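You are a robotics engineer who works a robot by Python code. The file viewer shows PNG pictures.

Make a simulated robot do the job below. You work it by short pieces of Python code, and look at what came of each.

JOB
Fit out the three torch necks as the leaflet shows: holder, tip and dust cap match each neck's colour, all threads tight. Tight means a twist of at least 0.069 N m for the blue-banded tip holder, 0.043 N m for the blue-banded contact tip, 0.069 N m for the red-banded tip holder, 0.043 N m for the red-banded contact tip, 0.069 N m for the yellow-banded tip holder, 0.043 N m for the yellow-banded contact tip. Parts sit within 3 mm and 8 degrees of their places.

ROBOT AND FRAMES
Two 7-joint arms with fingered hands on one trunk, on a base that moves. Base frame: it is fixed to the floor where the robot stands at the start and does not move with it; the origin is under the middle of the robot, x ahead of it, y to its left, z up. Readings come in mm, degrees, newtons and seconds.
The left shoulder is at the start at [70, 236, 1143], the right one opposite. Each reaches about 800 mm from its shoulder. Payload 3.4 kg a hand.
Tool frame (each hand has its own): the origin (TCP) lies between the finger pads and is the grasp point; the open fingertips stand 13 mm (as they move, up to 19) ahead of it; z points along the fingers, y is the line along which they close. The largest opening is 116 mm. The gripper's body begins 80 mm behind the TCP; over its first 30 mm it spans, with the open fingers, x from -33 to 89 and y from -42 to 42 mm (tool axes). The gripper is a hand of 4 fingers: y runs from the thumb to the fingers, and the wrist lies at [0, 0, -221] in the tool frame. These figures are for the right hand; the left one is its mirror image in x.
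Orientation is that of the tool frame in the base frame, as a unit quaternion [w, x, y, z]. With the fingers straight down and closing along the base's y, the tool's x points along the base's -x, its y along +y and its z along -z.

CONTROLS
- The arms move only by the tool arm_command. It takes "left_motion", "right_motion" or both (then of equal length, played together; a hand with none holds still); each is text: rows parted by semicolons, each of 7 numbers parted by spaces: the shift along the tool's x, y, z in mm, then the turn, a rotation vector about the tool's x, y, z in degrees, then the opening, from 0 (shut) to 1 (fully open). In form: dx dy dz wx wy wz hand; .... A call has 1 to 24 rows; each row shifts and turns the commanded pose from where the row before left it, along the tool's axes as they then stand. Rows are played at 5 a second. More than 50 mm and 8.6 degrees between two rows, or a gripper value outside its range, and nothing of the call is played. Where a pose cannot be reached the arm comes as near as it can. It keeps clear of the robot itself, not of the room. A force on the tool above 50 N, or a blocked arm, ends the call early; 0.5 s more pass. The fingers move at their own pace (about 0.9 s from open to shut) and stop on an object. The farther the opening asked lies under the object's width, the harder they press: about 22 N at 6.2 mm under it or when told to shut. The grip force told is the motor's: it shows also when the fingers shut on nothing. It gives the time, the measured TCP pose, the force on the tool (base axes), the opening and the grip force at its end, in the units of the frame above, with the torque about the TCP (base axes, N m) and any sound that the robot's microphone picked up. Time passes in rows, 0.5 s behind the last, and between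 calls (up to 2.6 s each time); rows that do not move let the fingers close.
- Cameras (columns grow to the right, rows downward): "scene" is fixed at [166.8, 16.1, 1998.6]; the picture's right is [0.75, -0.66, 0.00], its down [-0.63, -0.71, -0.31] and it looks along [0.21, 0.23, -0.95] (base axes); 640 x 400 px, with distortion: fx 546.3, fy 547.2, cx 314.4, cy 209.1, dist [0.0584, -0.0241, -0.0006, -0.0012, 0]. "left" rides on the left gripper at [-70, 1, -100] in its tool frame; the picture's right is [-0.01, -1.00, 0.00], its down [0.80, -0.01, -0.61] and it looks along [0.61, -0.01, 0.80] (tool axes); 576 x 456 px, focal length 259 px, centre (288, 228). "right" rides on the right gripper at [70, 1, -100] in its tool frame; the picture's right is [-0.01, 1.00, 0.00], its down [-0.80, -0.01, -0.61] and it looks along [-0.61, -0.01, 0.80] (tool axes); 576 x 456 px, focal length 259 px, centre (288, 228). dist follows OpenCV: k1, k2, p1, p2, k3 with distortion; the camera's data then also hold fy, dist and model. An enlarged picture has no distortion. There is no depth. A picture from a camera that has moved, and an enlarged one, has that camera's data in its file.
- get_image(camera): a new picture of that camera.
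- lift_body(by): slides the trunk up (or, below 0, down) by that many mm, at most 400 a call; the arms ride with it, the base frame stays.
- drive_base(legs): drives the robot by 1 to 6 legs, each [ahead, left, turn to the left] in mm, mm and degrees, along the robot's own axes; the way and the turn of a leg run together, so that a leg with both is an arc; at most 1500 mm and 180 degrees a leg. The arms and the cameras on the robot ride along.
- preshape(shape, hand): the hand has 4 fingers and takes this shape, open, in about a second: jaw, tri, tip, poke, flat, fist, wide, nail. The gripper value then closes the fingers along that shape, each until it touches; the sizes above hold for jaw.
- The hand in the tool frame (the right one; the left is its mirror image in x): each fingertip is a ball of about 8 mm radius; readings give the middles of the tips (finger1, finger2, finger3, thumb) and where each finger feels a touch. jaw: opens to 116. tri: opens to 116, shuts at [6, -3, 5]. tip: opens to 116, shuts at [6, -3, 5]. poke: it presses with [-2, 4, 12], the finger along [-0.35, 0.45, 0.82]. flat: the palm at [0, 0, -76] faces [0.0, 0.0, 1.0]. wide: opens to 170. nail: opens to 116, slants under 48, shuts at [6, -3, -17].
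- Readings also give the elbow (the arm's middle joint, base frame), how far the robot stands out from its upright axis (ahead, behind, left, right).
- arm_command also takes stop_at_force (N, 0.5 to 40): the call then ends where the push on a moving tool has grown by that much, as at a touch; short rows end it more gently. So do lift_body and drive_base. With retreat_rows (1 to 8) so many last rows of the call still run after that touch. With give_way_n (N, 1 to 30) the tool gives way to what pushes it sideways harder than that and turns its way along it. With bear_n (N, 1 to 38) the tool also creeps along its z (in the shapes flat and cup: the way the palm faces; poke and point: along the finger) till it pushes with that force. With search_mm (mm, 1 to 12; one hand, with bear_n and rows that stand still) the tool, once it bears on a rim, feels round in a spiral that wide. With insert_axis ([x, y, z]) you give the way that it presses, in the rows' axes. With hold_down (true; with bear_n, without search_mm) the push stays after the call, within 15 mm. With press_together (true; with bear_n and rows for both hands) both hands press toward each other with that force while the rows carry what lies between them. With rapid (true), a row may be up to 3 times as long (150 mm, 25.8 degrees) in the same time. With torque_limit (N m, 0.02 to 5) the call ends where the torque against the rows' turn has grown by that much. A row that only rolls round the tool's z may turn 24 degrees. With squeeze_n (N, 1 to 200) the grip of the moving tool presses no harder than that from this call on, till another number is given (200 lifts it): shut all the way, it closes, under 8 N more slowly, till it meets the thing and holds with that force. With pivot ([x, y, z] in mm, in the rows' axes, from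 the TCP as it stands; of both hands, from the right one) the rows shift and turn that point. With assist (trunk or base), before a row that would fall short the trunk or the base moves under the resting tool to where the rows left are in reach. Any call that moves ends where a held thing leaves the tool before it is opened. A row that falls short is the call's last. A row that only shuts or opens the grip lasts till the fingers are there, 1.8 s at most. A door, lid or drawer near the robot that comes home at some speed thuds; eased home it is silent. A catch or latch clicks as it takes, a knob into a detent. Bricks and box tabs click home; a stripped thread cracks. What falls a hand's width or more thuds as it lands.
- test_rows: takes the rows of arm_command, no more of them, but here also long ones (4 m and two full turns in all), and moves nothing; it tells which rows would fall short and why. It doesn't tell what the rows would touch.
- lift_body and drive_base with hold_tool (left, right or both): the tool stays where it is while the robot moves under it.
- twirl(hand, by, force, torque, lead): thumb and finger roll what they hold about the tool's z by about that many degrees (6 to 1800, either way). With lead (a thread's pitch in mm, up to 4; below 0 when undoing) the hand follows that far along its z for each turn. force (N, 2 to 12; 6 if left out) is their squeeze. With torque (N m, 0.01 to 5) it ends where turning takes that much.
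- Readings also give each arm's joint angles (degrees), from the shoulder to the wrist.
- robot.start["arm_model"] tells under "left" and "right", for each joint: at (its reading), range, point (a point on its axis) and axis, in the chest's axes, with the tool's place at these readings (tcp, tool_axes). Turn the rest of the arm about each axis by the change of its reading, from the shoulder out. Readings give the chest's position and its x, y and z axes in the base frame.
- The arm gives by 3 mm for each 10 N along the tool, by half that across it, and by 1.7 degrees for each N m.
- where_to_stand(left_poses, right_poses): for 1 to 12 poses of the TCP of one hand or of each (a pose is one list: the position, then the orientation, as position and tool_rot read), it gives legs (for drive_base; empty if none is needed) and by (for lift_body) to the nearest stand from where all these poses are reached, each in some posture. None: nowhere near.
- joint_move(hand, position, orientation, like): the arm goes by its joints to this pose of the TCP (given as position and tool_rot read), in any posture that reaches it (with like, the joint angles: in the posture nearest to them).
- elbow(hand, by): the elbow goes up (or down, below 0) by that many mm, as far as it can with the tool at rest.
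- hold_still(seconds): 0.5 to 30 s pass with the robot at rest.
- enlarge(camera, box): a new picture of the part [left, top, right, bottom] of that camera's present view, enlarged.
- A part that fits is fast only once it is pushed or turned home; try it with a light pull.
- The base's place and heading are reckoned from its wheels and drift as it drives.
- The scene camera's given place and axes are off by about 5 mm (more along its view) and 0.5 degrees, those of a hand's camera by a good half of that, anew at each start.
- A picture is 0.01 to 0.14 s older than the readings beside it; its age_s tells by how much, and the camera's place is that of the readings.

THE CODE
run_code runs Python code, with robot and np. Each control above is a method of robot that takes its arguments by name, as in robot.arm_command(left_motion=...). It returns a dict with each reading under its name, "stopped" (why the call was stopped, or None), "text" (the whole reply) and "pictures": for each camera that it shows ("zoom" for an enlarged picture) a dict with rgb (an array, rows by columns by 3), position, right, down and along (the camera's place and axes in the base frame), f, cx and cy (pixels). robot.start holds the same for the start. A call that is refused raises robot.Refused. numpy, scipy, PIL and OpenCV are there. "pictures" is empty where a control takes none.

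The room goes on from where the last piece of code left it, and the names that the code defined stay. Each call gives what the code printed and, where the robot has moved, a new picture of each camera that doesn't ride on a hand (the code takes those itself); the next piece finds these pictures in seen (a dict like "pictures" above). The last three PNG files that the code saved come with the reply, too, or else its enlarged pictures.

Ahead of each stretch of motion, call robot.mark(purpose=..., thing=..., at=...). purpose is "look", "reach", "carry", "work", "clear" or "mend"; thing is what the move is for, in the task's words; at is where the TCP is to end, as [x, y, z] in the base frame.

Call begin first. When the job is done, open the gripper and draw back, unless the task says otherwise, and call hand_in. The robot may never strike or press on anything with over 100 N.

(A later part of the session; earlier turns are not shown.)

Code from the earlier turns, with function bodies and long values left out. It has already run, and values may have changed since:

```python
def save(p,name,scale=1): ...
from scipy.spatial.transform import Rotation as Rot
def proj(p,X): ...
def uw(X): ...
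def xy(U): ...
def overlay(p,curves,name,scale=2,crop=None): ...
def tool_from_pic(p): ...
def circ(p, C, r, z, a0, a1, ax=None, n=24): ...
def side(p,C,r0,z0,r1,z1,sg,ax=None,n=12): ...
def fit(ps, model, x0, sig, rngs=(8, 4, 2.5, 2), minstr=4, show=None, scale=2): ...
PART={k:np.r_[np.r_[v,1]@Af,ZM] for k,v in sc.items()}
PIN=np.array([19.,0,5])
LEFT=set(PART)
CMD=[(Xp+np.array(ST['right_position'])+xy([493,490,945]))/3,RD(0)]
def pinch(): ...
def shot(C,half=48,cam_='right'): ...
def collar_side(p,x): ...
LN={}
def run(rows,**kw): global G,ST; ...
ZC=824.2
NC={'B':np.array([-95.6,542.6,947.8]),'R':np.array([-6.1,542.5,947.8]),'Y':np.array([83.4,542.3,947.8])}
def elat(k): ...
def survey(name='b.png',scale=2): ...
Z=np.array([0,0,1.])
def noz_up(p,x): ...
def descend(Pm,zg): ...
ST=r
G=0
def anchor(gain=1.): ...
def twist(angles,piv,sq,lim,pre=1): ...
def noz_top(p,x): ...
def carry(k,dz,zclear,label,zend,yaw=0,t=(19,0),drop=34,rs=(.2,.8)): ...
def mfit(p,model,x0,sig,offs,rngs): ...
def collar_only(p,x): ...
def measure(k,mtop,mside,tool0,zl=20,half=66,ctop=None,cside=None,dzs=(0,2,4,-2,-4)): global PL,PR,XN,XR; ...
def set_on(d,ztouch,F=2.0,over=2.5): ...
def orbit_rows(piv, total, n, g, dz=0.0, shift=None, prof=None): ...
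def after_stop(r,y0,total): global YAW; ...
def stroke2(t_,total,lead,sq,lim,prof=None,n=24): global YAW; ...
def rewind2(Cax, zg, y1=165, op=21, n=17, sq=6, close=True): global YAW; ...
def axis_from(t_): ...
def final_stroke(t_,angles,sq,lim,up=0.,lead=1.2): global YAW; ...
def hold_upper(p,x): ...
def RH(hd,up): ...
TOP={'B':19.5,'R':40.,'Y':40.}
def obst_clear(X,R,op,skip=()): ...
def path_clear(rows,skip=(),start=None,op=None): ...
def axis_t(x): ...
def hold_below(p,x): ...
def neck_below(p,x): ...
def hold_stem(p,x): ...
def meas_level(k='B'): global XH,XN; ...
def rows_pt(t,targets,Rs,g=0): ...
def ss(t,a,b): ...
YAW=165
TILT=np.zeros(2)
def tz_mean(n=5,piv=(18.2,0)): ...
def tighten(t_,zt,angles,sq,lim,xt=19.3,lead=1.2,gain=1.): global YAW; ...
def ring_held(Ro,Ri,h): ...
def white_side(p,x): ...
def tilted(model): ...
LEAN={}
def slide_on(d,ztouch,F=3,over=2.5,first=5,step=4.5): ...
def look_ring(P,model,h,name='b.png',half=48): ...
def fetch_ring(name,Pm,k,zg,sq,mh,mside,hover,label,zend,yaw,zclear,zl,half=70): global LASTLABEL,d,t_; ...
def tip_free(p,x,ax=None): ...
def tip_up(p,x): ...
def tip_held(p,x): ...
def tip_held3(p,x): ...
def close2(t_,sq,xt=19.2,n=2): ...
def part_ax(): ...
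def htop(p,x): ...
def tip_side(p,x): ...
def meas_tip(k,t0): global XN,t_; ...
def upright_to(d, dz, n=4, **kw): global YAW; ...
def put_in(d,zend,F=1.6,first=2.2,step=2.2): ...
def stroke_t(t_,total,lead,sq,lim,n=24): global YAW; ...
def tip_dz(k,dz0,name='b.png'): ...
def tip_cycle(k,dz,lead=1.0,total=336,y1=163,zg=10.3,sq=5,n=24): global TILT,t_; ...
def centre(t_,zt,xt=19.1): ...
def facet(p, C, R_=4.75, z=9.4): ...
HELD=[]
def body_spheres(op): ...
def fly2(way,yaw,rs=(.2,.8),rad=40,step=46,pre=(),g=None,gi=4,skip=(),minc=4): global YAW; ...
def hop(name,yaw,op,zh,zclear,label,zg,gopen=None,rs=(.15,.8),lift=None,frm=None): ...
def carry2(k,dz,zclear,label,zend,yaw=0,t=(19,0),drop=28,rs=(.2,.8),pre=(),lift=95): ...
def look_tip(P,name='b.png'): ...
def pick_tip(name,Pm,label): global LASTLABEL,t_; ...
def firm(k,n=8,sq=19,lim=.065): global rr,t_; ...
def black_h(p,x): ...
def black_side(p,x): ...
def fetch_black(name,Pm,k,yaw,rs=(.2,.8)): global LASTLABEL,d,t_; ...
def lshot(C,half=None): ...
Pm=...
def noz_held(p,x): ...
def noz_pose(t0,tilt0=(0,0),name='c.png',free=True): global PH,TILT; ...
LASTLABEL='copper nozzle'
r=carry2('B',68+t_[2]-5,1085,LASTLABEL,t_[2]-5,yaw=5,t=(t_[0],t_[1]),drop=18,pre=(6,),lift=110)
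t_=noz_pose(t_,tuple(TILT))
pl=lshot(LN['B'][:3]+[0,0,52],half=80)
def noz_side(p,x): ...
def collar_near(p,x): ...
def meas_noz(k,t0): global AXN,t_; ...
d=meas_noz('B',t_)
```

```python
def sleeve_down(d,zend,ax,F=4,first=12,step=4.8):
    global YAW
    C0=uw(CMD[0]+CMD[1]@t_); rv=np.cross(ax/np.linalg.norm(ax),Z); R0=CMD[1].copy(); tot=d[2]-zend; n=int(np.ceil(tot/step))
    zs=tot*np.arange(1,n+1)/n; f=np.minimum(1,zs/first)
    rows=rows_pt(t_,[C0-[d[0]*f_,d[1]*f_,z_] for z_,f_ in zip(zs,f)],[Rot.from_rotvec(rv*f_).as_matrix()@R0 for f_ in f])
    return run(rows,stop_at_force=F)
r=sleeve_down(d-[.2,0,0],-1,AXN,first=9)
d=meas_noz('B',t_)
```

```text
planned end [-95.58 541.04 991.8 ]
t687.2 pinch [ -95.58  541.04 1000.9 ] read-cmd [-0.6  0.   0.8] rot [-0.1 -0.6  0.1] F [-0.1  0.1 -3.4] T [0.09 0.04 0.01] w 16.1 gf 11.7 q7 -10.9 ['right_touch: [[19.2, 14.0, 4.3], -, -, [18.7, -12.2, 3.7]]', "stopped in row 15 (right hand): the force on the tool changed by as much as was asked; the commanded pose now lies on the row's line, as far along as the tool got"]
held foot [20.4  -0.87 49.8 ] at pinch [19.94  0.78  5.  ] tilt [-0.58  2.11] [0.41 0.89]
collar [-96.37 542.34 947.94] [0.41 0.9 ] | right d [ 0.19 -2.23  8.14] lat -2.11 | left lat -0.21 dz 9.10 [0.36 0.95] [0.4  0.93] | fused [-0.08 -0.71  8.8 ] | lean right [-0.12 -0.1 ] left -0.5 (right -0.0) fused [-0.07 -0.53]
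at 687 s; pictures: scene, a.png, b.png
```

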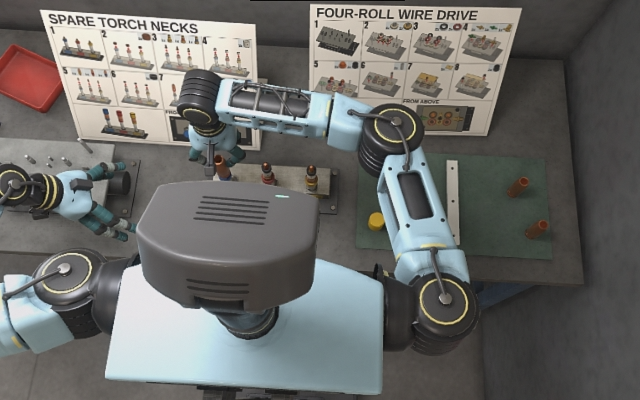

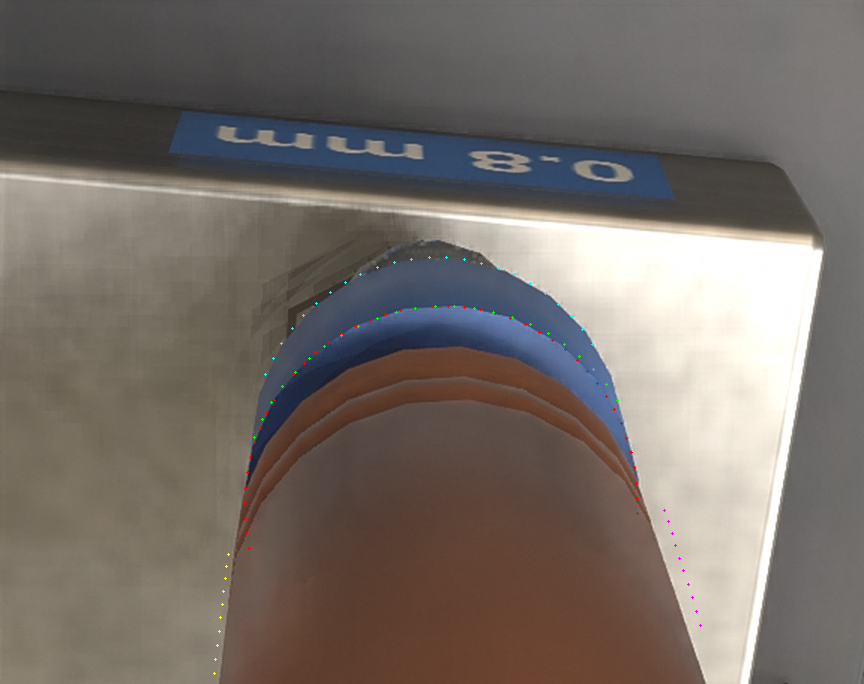

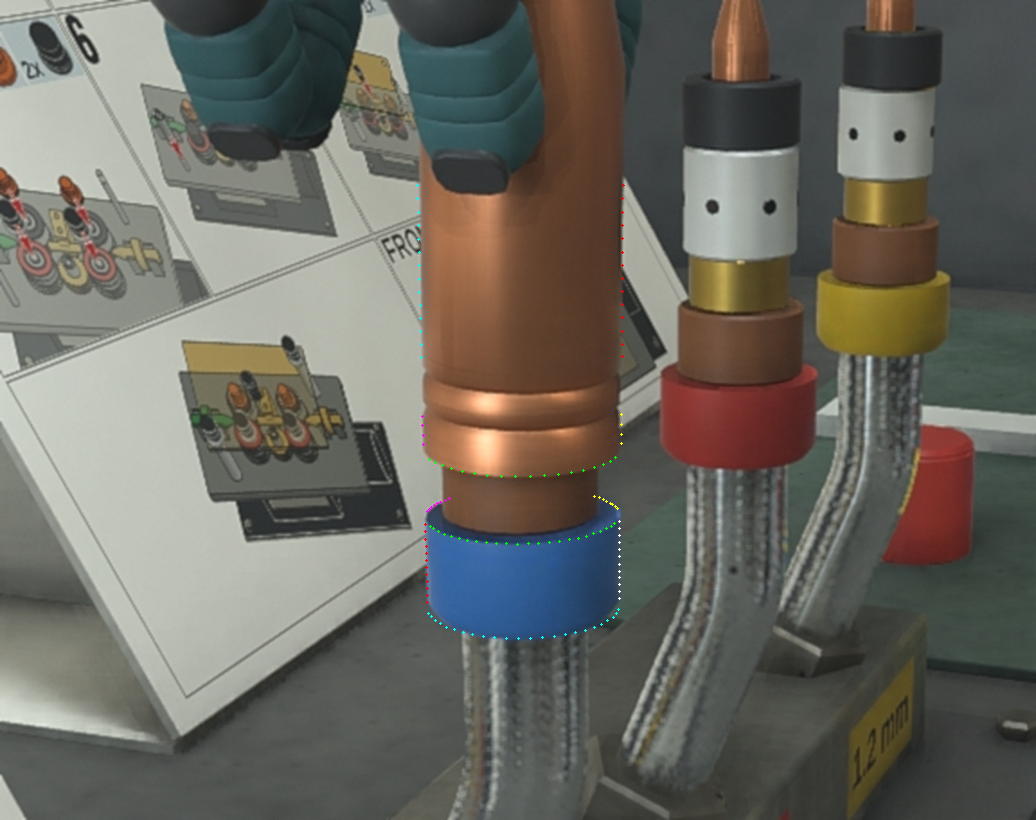

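```python
def noz_dz(k,dz0,name='b.png'):
    pl=lshot(LN[k][:3]+[0,0,24],half={'B':58,'R':44,'Y':36}[k])
    xl,ql=fit(pl,collar_low,LN[k][:3],[1,1,1.5],rngs=(12,8,6,4,2.5,2))
    xs,qs=mfit(pl,noz_side2,np.r_[xl[:3]+[0,0,dz0],0,0],[1,1,2,1.5,1.5],[np.array([0,0,z_]) for z_ in (0,1,-1,2,-2)],(5,4,2.5,2)); dl=xs[:3]-xl[:3]
    print('left: lat %.2f dz %.2f lean %.1f'%(elat(k)@dl,dl[2],uw(elat(k))[:2]@xs[3:]),ql,qs)
    overlay(pl,[proj(pl,c_) for c_ in noz_side2(pl,xs)+collar_low(pl,xl)],name,1.8); return dl[2]
def collar_low(p,x): return [side(p,x[:3],13.2,-11.3,13.2,-2,1),side(p,x[:3],13.2,-11.3,13.2,-2,-1),circ(p,x[:3],13.2,-12.3,-80,80)]
def noz_side2(p,x): return noz_side(p,x)+[circ(p,x[:3],13.1,5.9,-60,60,axis_t(x),n=14),circ(p,x[:3],13.1,11.0,-60,60,axis_t(x),n=14)]
print(noz_dz('B',9.1,'a.png'))
def push(total,F,step=2.5,**kw):
    n=int(np.ceil(total/step)); return run([np.r_[CMD[1].T@[0,0,-total/n],0,0,0,G/116] for i in range(n)],stop_at_force=F,**kw)
robot.mark(purpose='work',thing=LASTLABEL,at=list(CMD[0]-[0,0,9]))
r=push(15,18,squeeze_n=24); print(r['right_fingertips'])
dz=noz_dz('B',1)
```

```text
left: lat -0.20 dz 9.91 lean -0.6 [0.2  0.96] [0.55 0.95]
9.911374713867872
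t688.9 pinch [-95.58 541.04 985.9 ] read-cmd [-1.2  0.3  5.9] rot [-0.3 -0.3  0.2] F [0.5 1.2 9.3] T [-0.18  0.    0.02] w 15.8 gf 21.7 q7 -11.6 ['right_touch: [[19.4, 13.8, 4.1], -, -, [17.8, -11.5, 2.9]]', 'heard: snap']
[[19.1, 19.2, 4.3], [-19.3, 4.6, 3.2], [-19.0, -4.7, 3.2], [19.5, -16.8, 2.8]]
left: lat -0.29 dz 1.69 lean -0.5 [0.31 1.  ] [0.55 0.94]
at 689 s; pictures: scene, a.png, b.png
```

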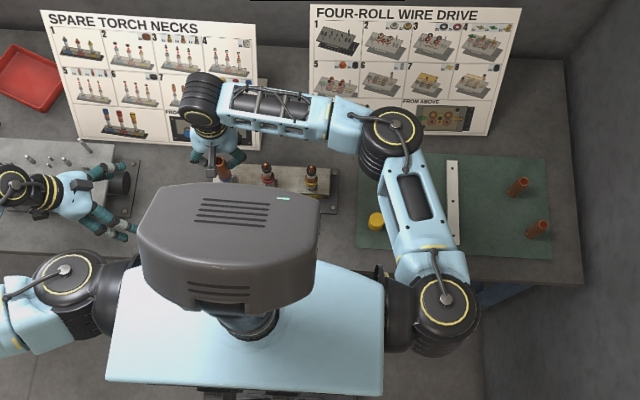

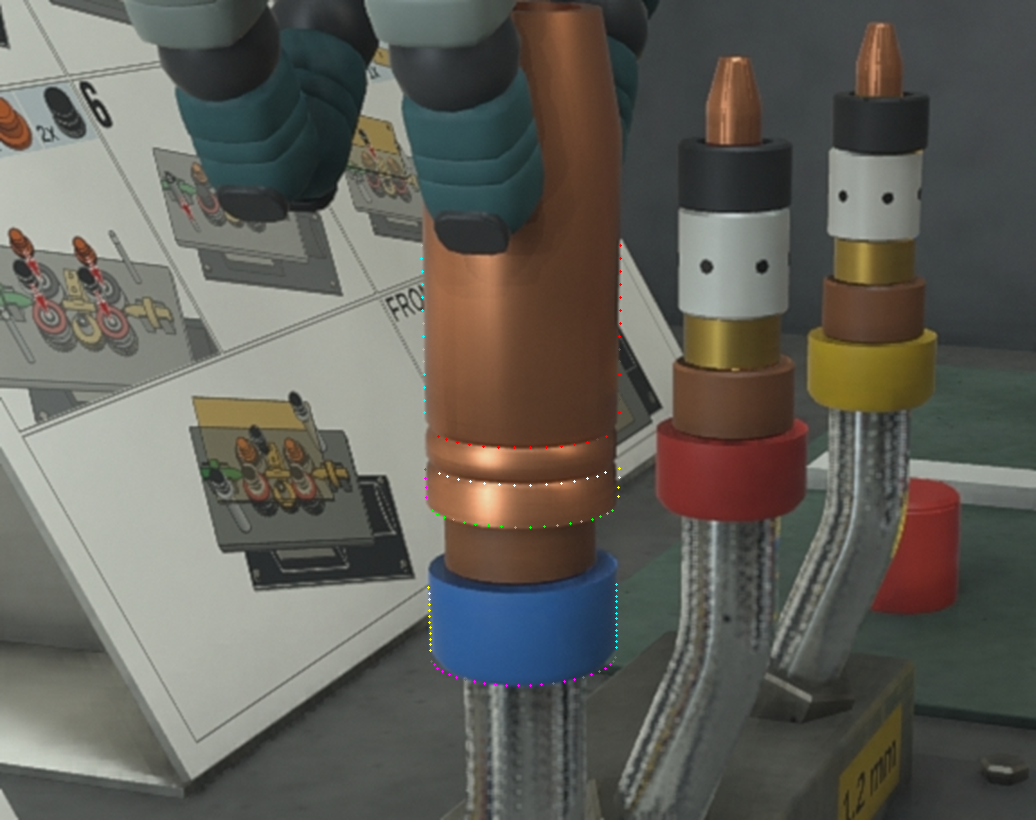

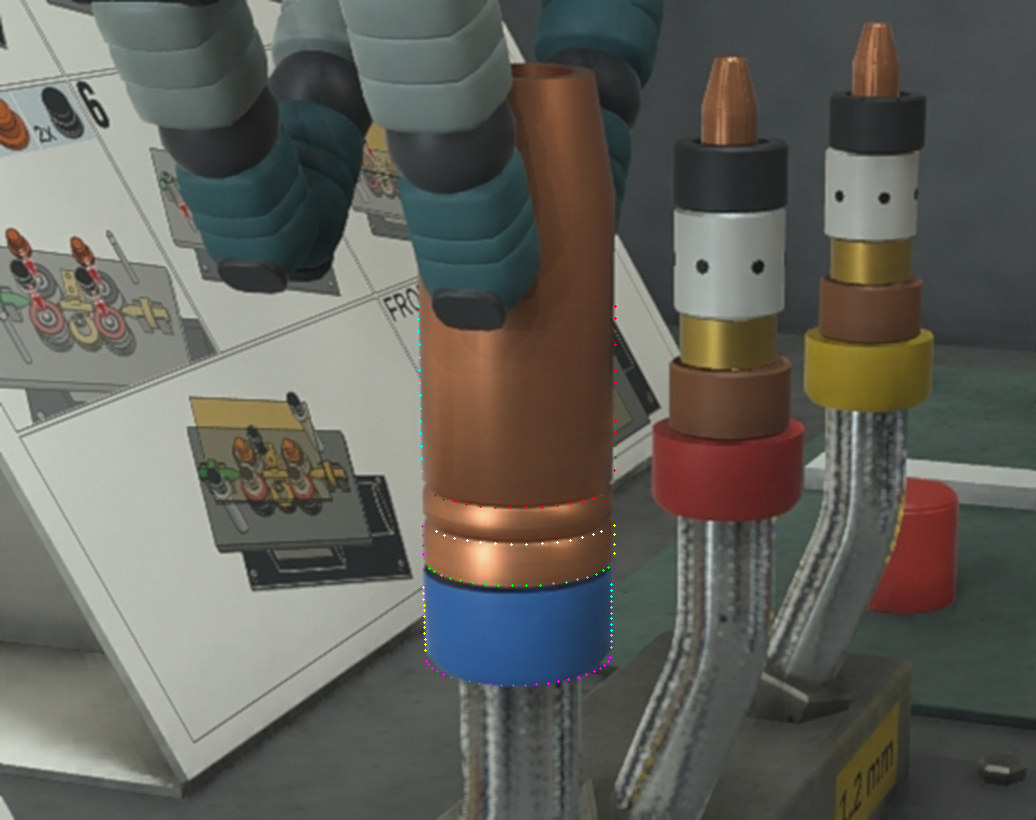

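```python
r=push(2.5,7,step=1.25); dz=noz_dz('B',1.6,'a.png')
Fz=robot.hold_still(seconds=.5).get('right_mean force')[2]; print('Fz',Fz)
r=run([np.r_[CMD[1].T@[0,0,2.],0,0,0,0] for i in range(5)],stop_at_force=max(Fz,0)+4)
dz=noz_dz('B',1.6)
```

```text
t689.6 pinch [-95.58 541.04 983.4 ] read-cmd [-0.8  0.7  6.9] rot [-0.3 -0.3  0.2] F [ 0.8  1.2 11.9] T [-0.22 -0.01  0.03] w 15.9 gf 21.8 q7 -11.8 ['right_touch: [[18.3, 14.1, 4.7], -, -, [18.0, -12.7, 3.1]]']
left: lat -0.22 dz 1.00 lean -0.4 [0.4 1. ] [0.51 0.96]
Fz 12.61
t691.5 pinch [-95.58 541.04 993.4 ] read-cmd [-0.1 -0.3 -1.7] rot [-0.  -0.4  0.2] F [-0.4  0.6 -5.7] T [0.13 0.01 0.  ] w 15.8 gf 21.8 q7 -11.1 ['right_touch: [[18.9, 13.7, 4.1], -, -, [18.3, -12.9, 4.2]]']
left: lat -0.21 dz 0.90 lean -0.3 [0.35 1.  ] [0.56 0.98]
at 691 s; pictures: scene, a.png, b.png
```

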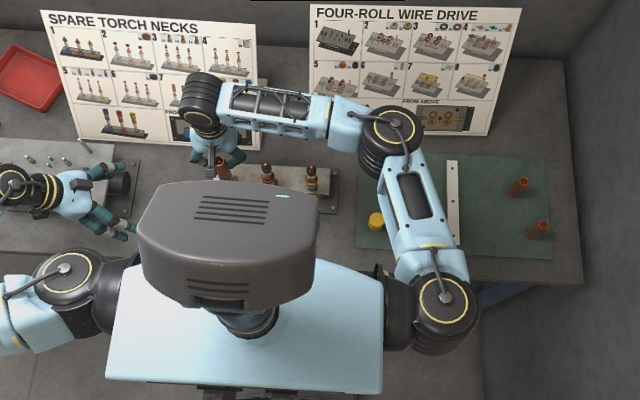

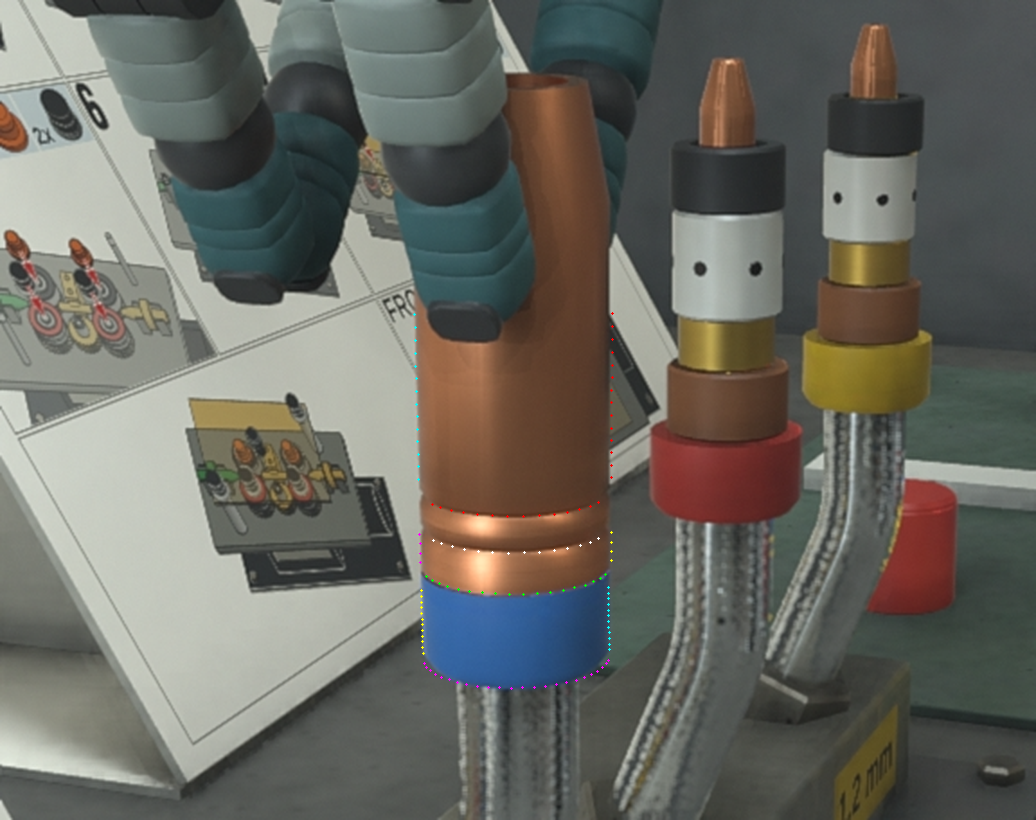

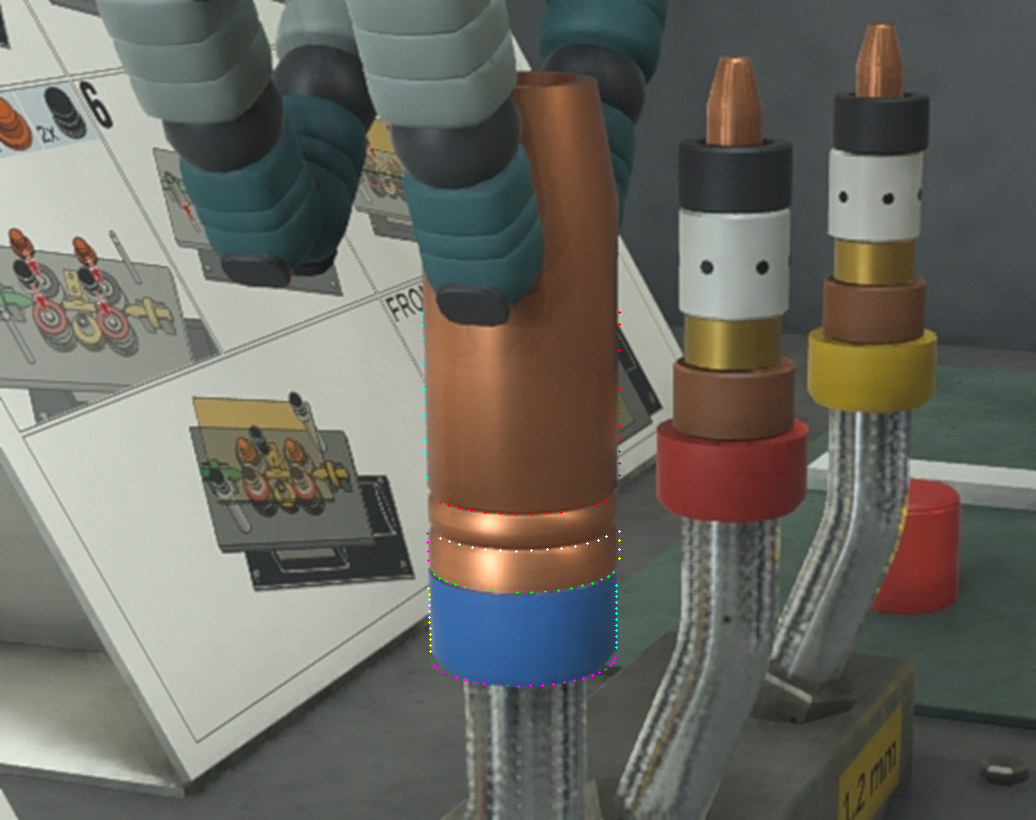

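```python
TOP['B']=69.2
def look_noz(P):
    ps=shot(xy(P+[0,0,48]),half=80)
    x,q=mfit(ps,noz_up,xy(P),[3,3,1.2],[np.array([a,b,0]) for a in (-2,0,2) for b in (-2,0,2)],(14,8,4,2.5,2)); Pm=uw(x); print('found',Pm,q)
    overlay(ps,[proj(ps,c_) for c_ in noz_up(ps,x)],'c.png',1.2); return Pm
P=hop('nozB',5,40,90,1052,'copper nozzle',46,gopen=40,lift=1064)
anchor(); p=survey('a.png',1.5); Pm=look_noz(P)
```

```text
t693.8 pinch [-95.58 541.04 993.4 ] read-cmd [-0.2 -0.3 -1.7] rot [-0.2 -0.4  0.2] F [-0.1  0.  -0.4] T [-0.02  0.01  0.  ] w 40.7 gf 0.0 q7 -11.4 ['right_mean force: [0.53, 0.36, -0.51]']
   clearance (28.2, 'neckB') rows 18
t698.6 pinch [542.94 581.28 914.2 ] read-cmd [0.8 2.7 4.3] rot [-0.2 -0.2  0.2] F [-0.6  0.4 -0.4] T [ 0.01 -0.01 -0.02] w 40.8 gf 0.1 q7 -92.0 []
found [540.94 581.16 824.32] [0.25 0.78]
at 699 s; pictures: scene, a.png, c.png
```

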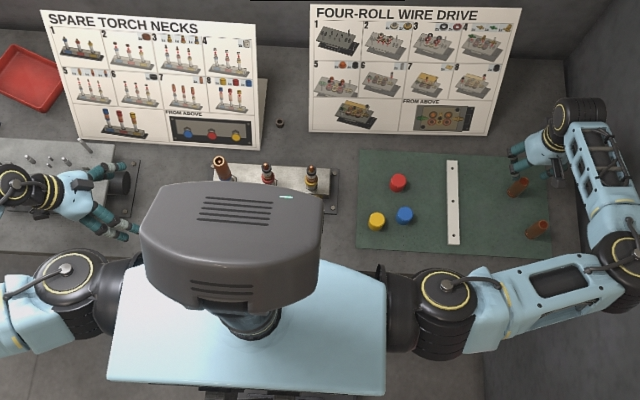

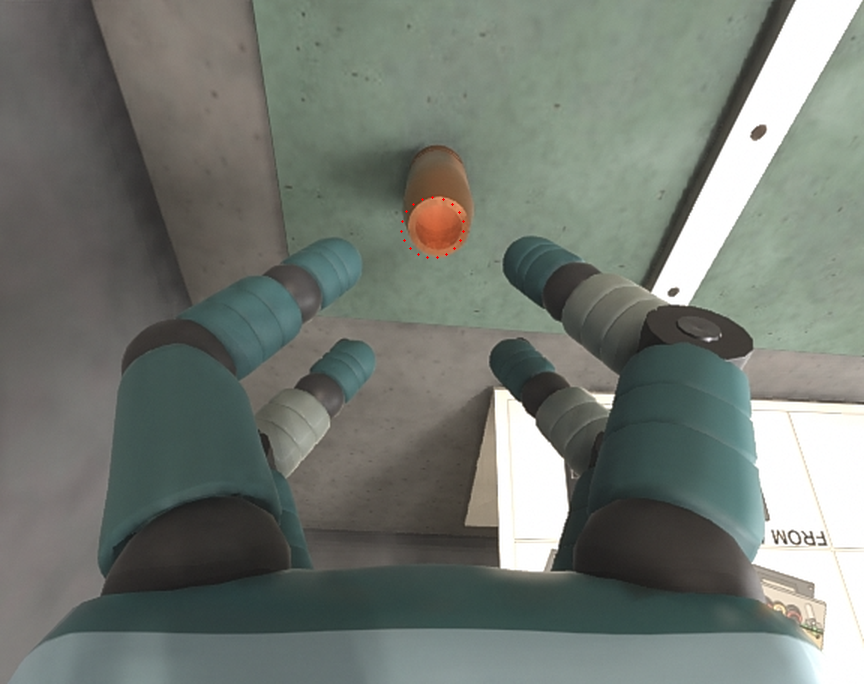

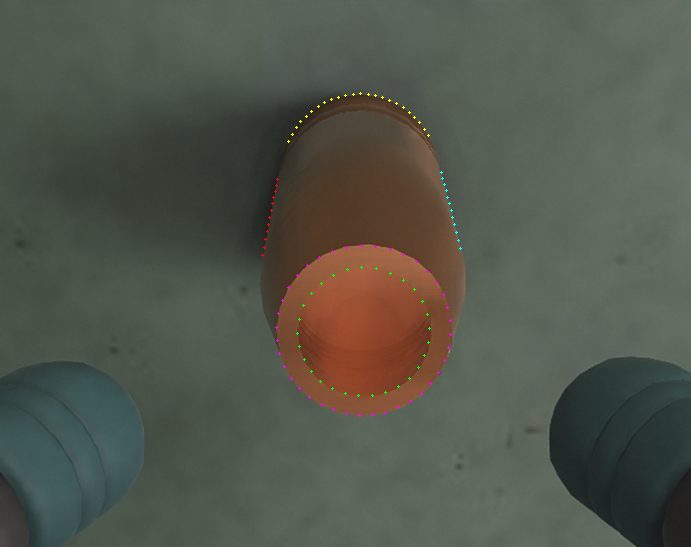

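```python
pic=robot.get_image(camera='right')['pictures']['right']; Xp,Rp=tool_from_pic(pic)
print('cmd pinch',pinch(),'camera says',uw(Xp+Rp@PIN),'YAW',YAW,'G',G,'LEFT',LEFT,'Pm',Pm,'t',ST['t'])
p=survey('a.png',1.2); Pm=look_noz(np.r_[PART['nozB'][:2],ZC])
```

```text
cmd pinch [542.97 582.59 917.3 ] camera says [542.14 581.25 916.54] YAW 5 G 40.0 LEFT {'capB', 'nozB', 'capY', 'nozC', 'capR'} Pm [540.94 581.16 824.32] t 698.6
found [540.95 581.17 824.31] [0.25 0.77]
at 699 s; pictures: a.png, c.png
```

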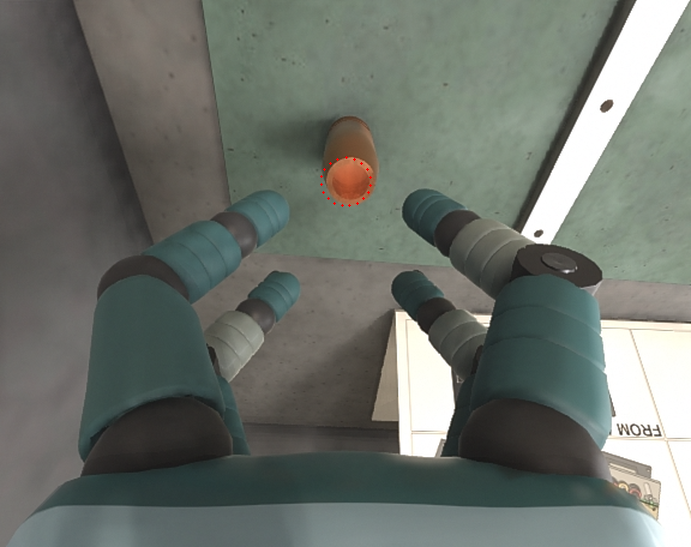

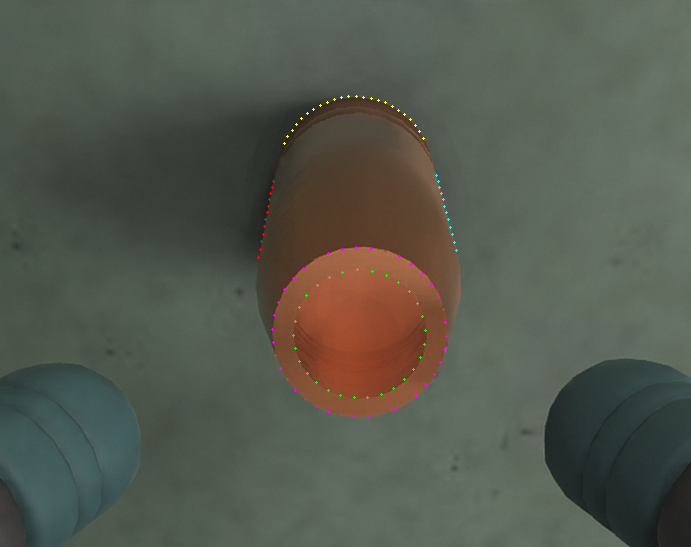

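```python
def fetch_noz(name,Pm,k,yaw,rs=(.2,.8)):
    global t_,d,LASTLABEL
    descend(Pm-uw(CMD[1][:,1])*.6,46)
    t_=noz_pose([19,.6,51],free=False)
    assert abs(t_[0]-19.1)<2 and abs(t_[1])<2.5
    sh=np.array([t_[0]-19.1,t_[1]-.5]); sh=sh*(np.abs(sh)>.7)
    r=run([np.r_[sh,0,0,0,0,0]]+[np.zeros(7)]*2,squeeze_n=12); print(r['right_fingertips']); LEFT.discard(name); LASTLABEL='copper nozzle'
    t_=noz_pose([19.1,.3,t_[2]]); HELD[:]=[(19,0,z_,14) for z_ in (10,25,40)]
    assert np.abs(TILT).max()<4
    r=carry2(k,68+t_[2]-5,1085,LASTLABEL,t_[2]-5,yaw=yaw,t=(t_[0],t_[1]),drop=18,pre=(6,),lift=110,rs=rs); assert not r['stopped']
    d=meas_noz(k,t_)
fetch_noz('nozB',Pm,'R',5)
```

```text
t700.0 pinch [541.55 581.23 870.32] read-cmd [ 0.3 -0.3  1.6] rot [-0.  -0.1  0.2] F [ 0.8  0.1 -0.2] T [-0.06  0.03  0.03] w 40.8 gf 0.0 q7 -92.5 []
held foot [18.85  0.1  51.46] at pinch [18.85  0.1   5.  ] tilt [0. 0.] [0.37 0.86]
t701.9 pinch [541.55 581.23 870.32] read-cmd [ 0.3 -0.   1.4] rot [-0.2 -0.2  0.2] F [ 0.  -0.4 -0.1] T [ 0.   -0.03  0.  ] w 16.5 gf 10.9 q7 -92.5 ['right_mean force: [-0.21, 0.08, 0.23]', 'right_touch: [[16.5, 13.0, 4.7], -, -, -]']
[[18.9, 21.2, 4.5], [-19.1, 7.1, 5.1], [-19.1, -6.9, 4.6], [20.3, -22.0, 4.6]]
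held foot [18.78  0.23 50.8 ] at pinch [18.92 -0.29  5.  ] tilt [ 0.19 -0.64] [0.18 0.9 ]
   clearance (30.8, 'neckY') rows 18
t706.8 pinch [  -5.67  541.6  1061.6 ] read-cmd [ 0.  -1.3 -0. ] rot [0.  0.1 0.1] F [ 0.6 -0.1 -0.4] T [ 0.04 -0.04 -0.01] w 16.7 gf 11.7 q7 -9.5 ['right_touch: [[17.0, 12.3, 3.5], -, -, [17.3, -13.8, 3.2]]']
held foot [17.5  -1.27 50.44] at pinch [16.59 -0.89  5.  ] tilt [-1.15  0.48] [0.17 0.92]
collar [ -6.62 542.7  948.23] [0.36 0.85] | right d [ 2.08  0.51 67.94] lat -0.20 | left lat -0.38 dz 68.92 [0.41 0.95] [0.31 1.  ] | fused [ 2.1   0.32 68.88] | lean right [-0.58  1.1 ] left 0.7 (right 1.2) fused [-0.53  0.64]
at 707 s; pictures: scene, c.png, a.png, b.png
```

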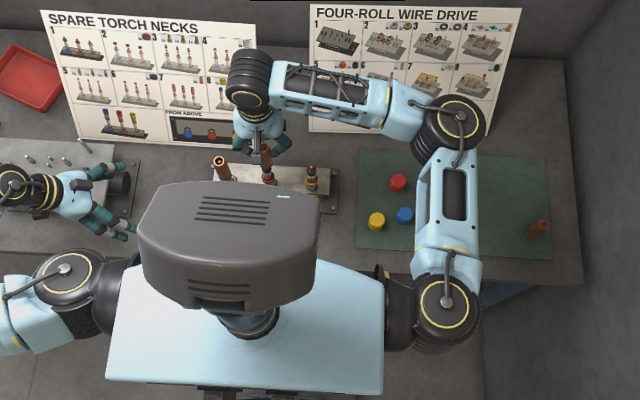

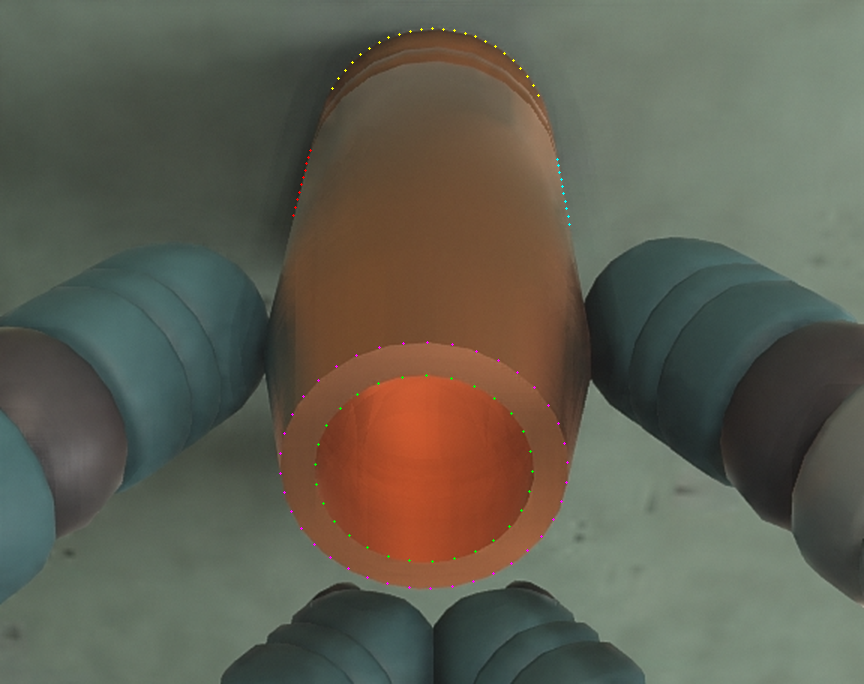

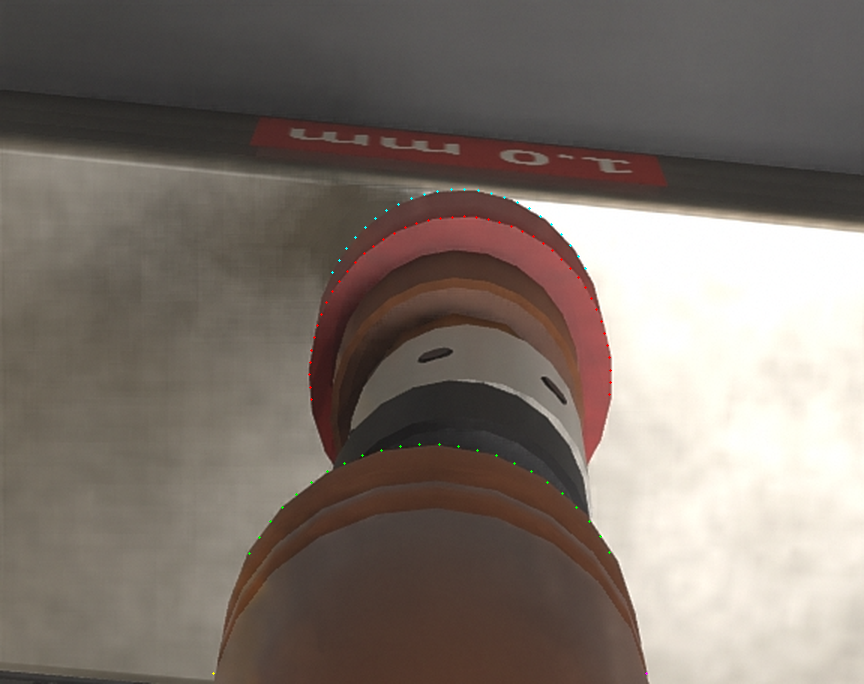

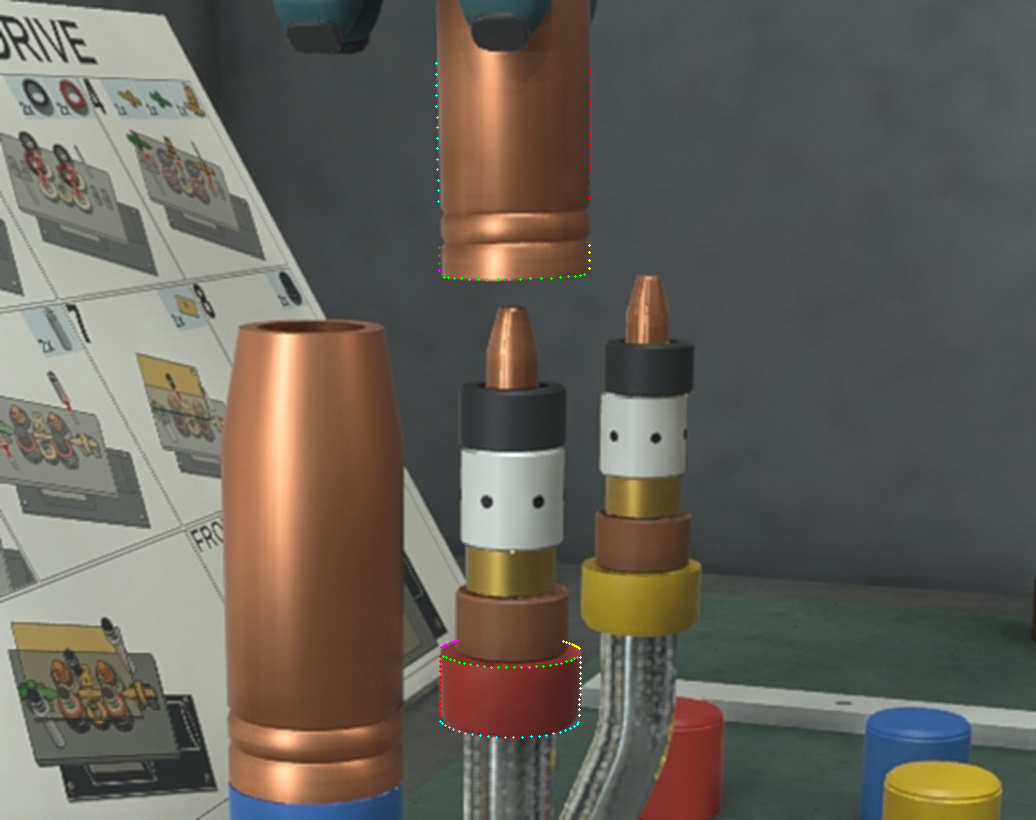

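```python
def sleeve_down(d,zend,ax,F=4,first=12,step=4.8,**kw):
    C0=uw(CMD[0]+CMD[1]@t_); rv=np.cross(ax/np.linalg.norm(ax),Z); R0=CMD[1].copy(); tot=d[2]-zend; n=int(np.ceil(tot/step))
    zs=tot*np.arange(1,n+1)/n; f=np.minimum(1,zs/first)
    rows=rows_pt(t_,[C0-[d[0]*f_,d[1]*f_,z_] for z_,f_ in zip(zs,f)],[Rot.from_rotvec(rv*f_).as_matrix()@R0 for f_ in f])
    return run(rows,stop_at_force=F,**kw)
d=meas_noz('R',t_)
if abs(d[2]-68.9)<2 and np.hypot(*d[:2])<6:
    r=sleeve_down(d,4,AXN,first=9,squeeze_n=8)
    dz=noz_dz('R',9.9); t_=noz_pose(t_,tuple(TILT))
```

```text
held foot [17.5  -1.27 50.43] at pinch [16.59 -0.89  5.  ] tilt [-1.15  0.48] [0.17 0.93]
collar [ -6.62 542.71 948.18] [0.37 0.85] | right d [ 2.08  0.5  67.99] lat -0.21 | left lat -0.77 dz 68.99 [0.41 0.95] [0.31 1.  ] | fused [ 2.14 -0.   68.98] | lean right [-0.58  1.1 ] left 1.4 (right 1.2) fused [-0.6   1.28]
   planned end [ -7.33 540.59 996.59]
t710.3 pinch [  -7.33  540.59 1000.44] read-cmd [0.4 0.8 0.8] rot [-0.1 -0.2  0.1] F [-0.6 -0.1 -4.8] T [ 0.09  0.   -0.03] w 15.5 gf 7.7 q7 -9.3 ['right_touch: [[16.5, 11.7, 5.3], -, -, [17.2, -14.3, 3.2]]', "stopped in row 14 (right hand): the force on the tool changed by as much as was asked; the commanded pose now lies on the row's line, as far along as the tool got"]
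left: lat 0.00 dz 9.28 lean 1.0 [0.33 1.  ] [0.41 0.84]
held foot [18.41 -0.64 51.64] at pinch [16.64 -0.97  5.  ] tilt [-2.17 -0.41] [0.21 0.98]
at 710 s; pictures: scene, a.png, b.png, c.png
```

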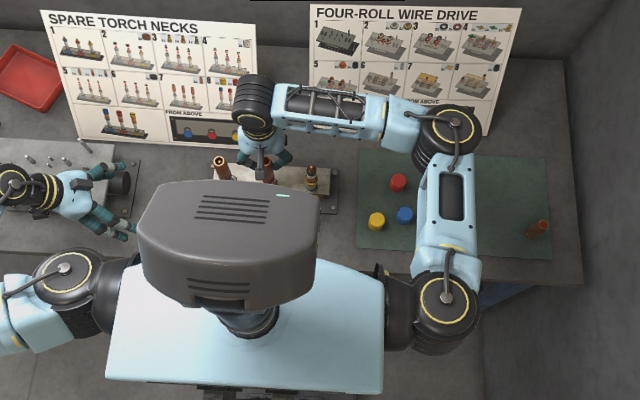

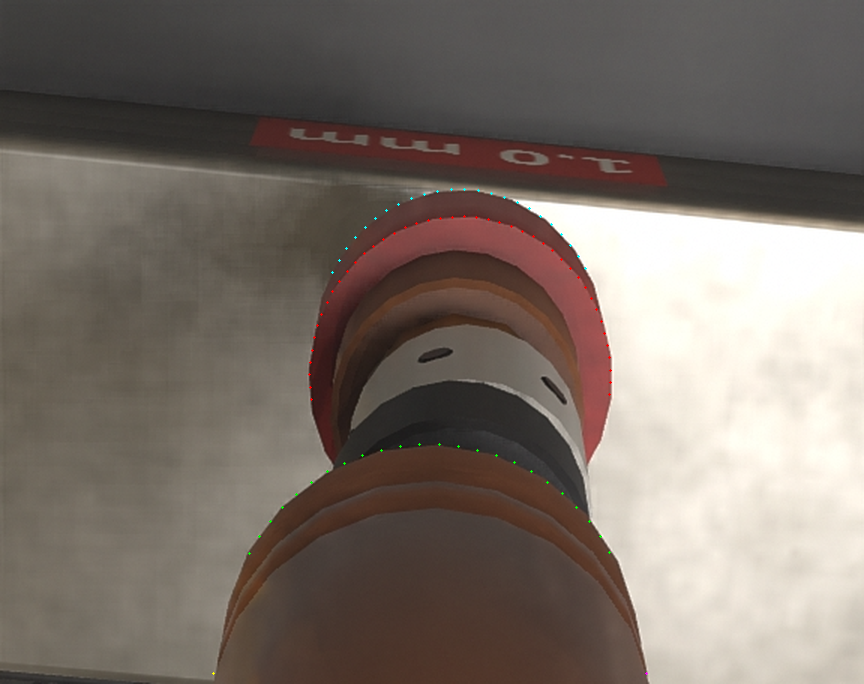

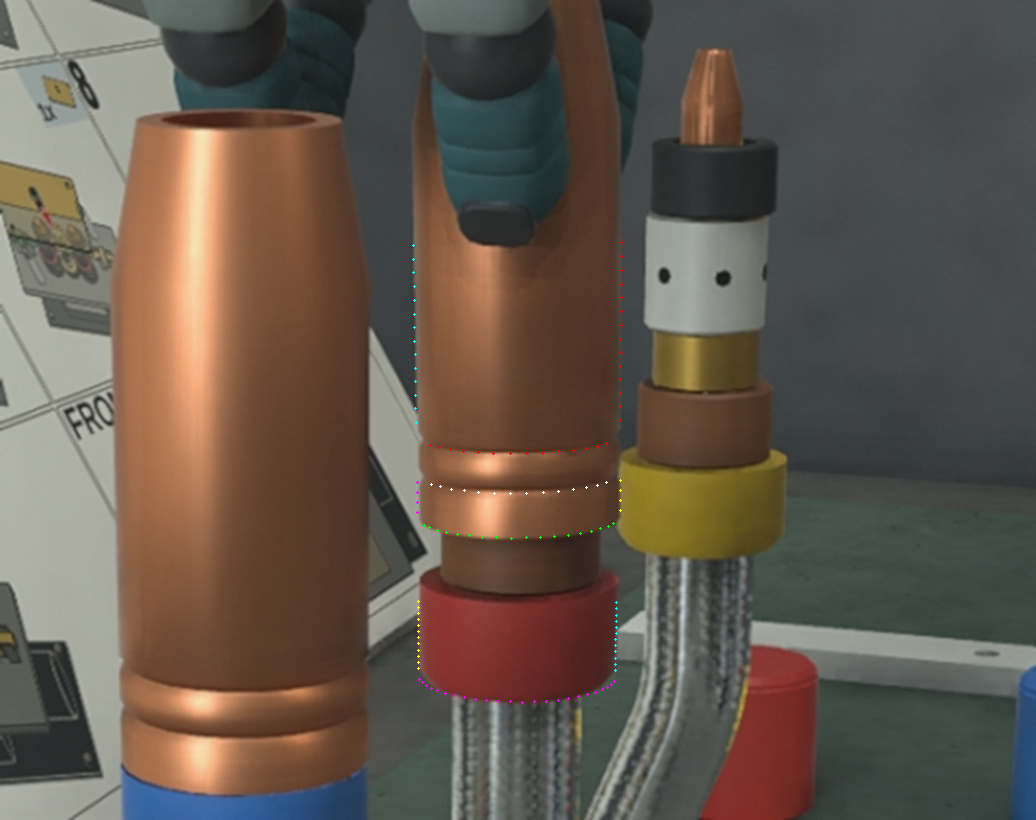

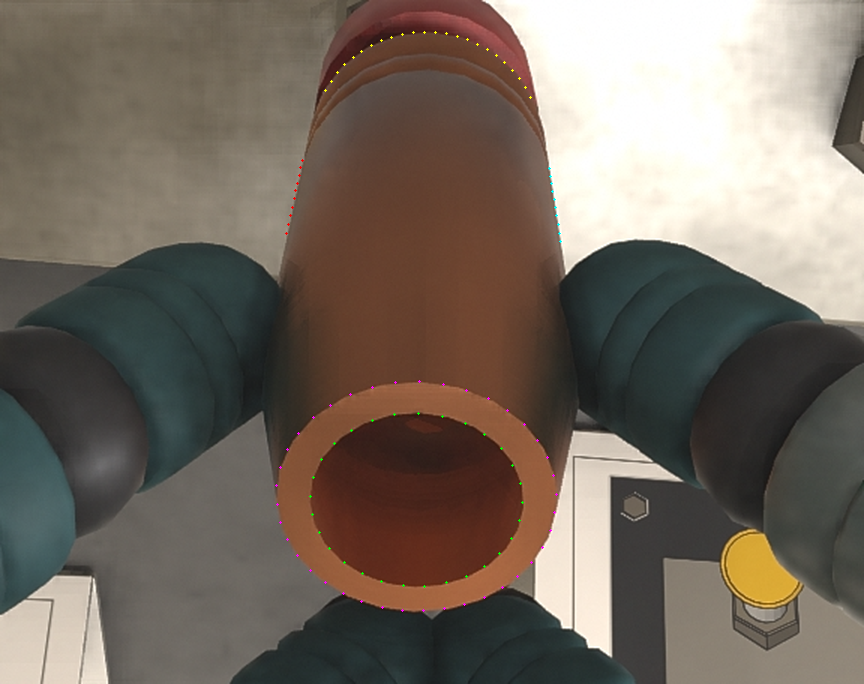

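```python
def press_home(k,total=17.5):
    global r
    robot.mark(purpose='work',thing=LASTLABEL,at=list(CMD[0]-[0,0,9]))
    r=push(total,21,squeeze_n=24); print(r['right_fingertips'])
    return noz_dz(k,1.,'a.png')
dz=press_home('R')
```

```text
t712.2 pinch [ -7.33 540.59 982.94] read-cmd [ 0.7 -1.6  7.1] rot [-0.4 -0.2  0.1] F [ 0.7 -0.4 11.3] T [-0.2   0.01 -0.01] w 16.2 gf 21.5 q7 -9.9 ['right_touch: [[16.9, 10.6, 3.6], -, -, [17.3, -13.3, 3.0]]']
[[19.3, 15.6, 3.5], [-18.6, 5.7, 3.9], [-18.6, -4.6, 3.2], [19.0, -16.6, 3.2]]
left: lat 0.30 dz 4.82 lean 3.3 [0.42 1.  ] [0.52 0.84]
at 712 s; pictures: scene, a.png
```

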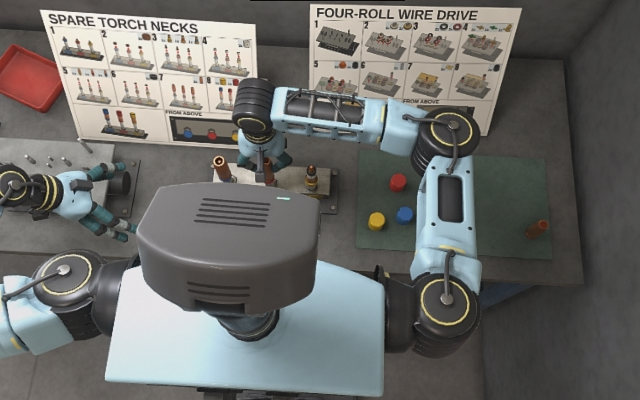

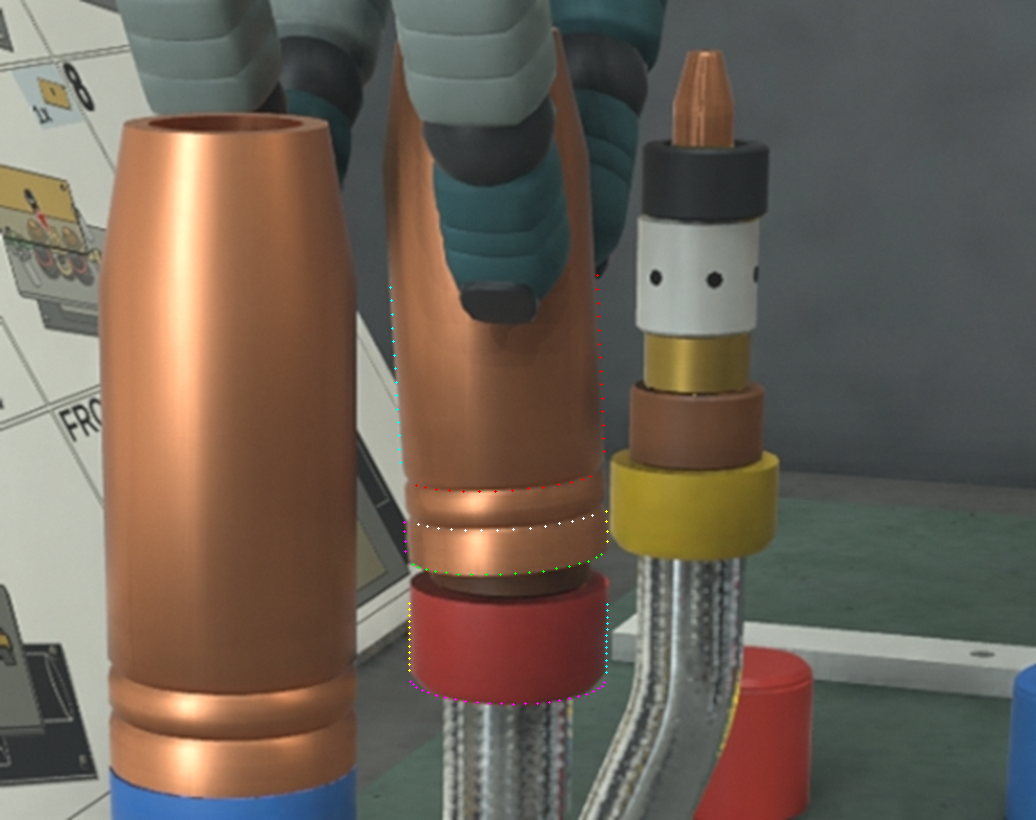

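```python
robot.mark(purpose='mend',thing=LASTLABEL,at=list(CMD[0]+[0,0,10]))
r=run([np.r_[0,0,-5,0,0,0,36/116],np.r_[-1.5,0,-3,0,0,0,36/116],np.r_[-1.5,0,-2,0,0,0,36/116]])
dz=noz_dz('R',4.8); t_=noz_pose([19,-.5,50],(-3,0))
```

```text
t713.3 pinch [ -7.49 543.35 993.01] read-cmd [ 1.  -0.6  3.3] rot [-0.  -0.2  0.1] F [0.4 0.9 0. ] T [ 0.01 -0.01 -0.01] w 37.3 gf 0.1 q7 -9.9 []
left: lat 0.29 dz 4.87 lean 3.2 [0.42 1.  ] [0.54 0.78]
held foot [20.21 -1.4  51.02] at pinch [16.31 -0.91  5.  ] tilt [-4.87  0.62] [0.21 0.99]
at 713 s; pictures: scene, b.png, c.png
```

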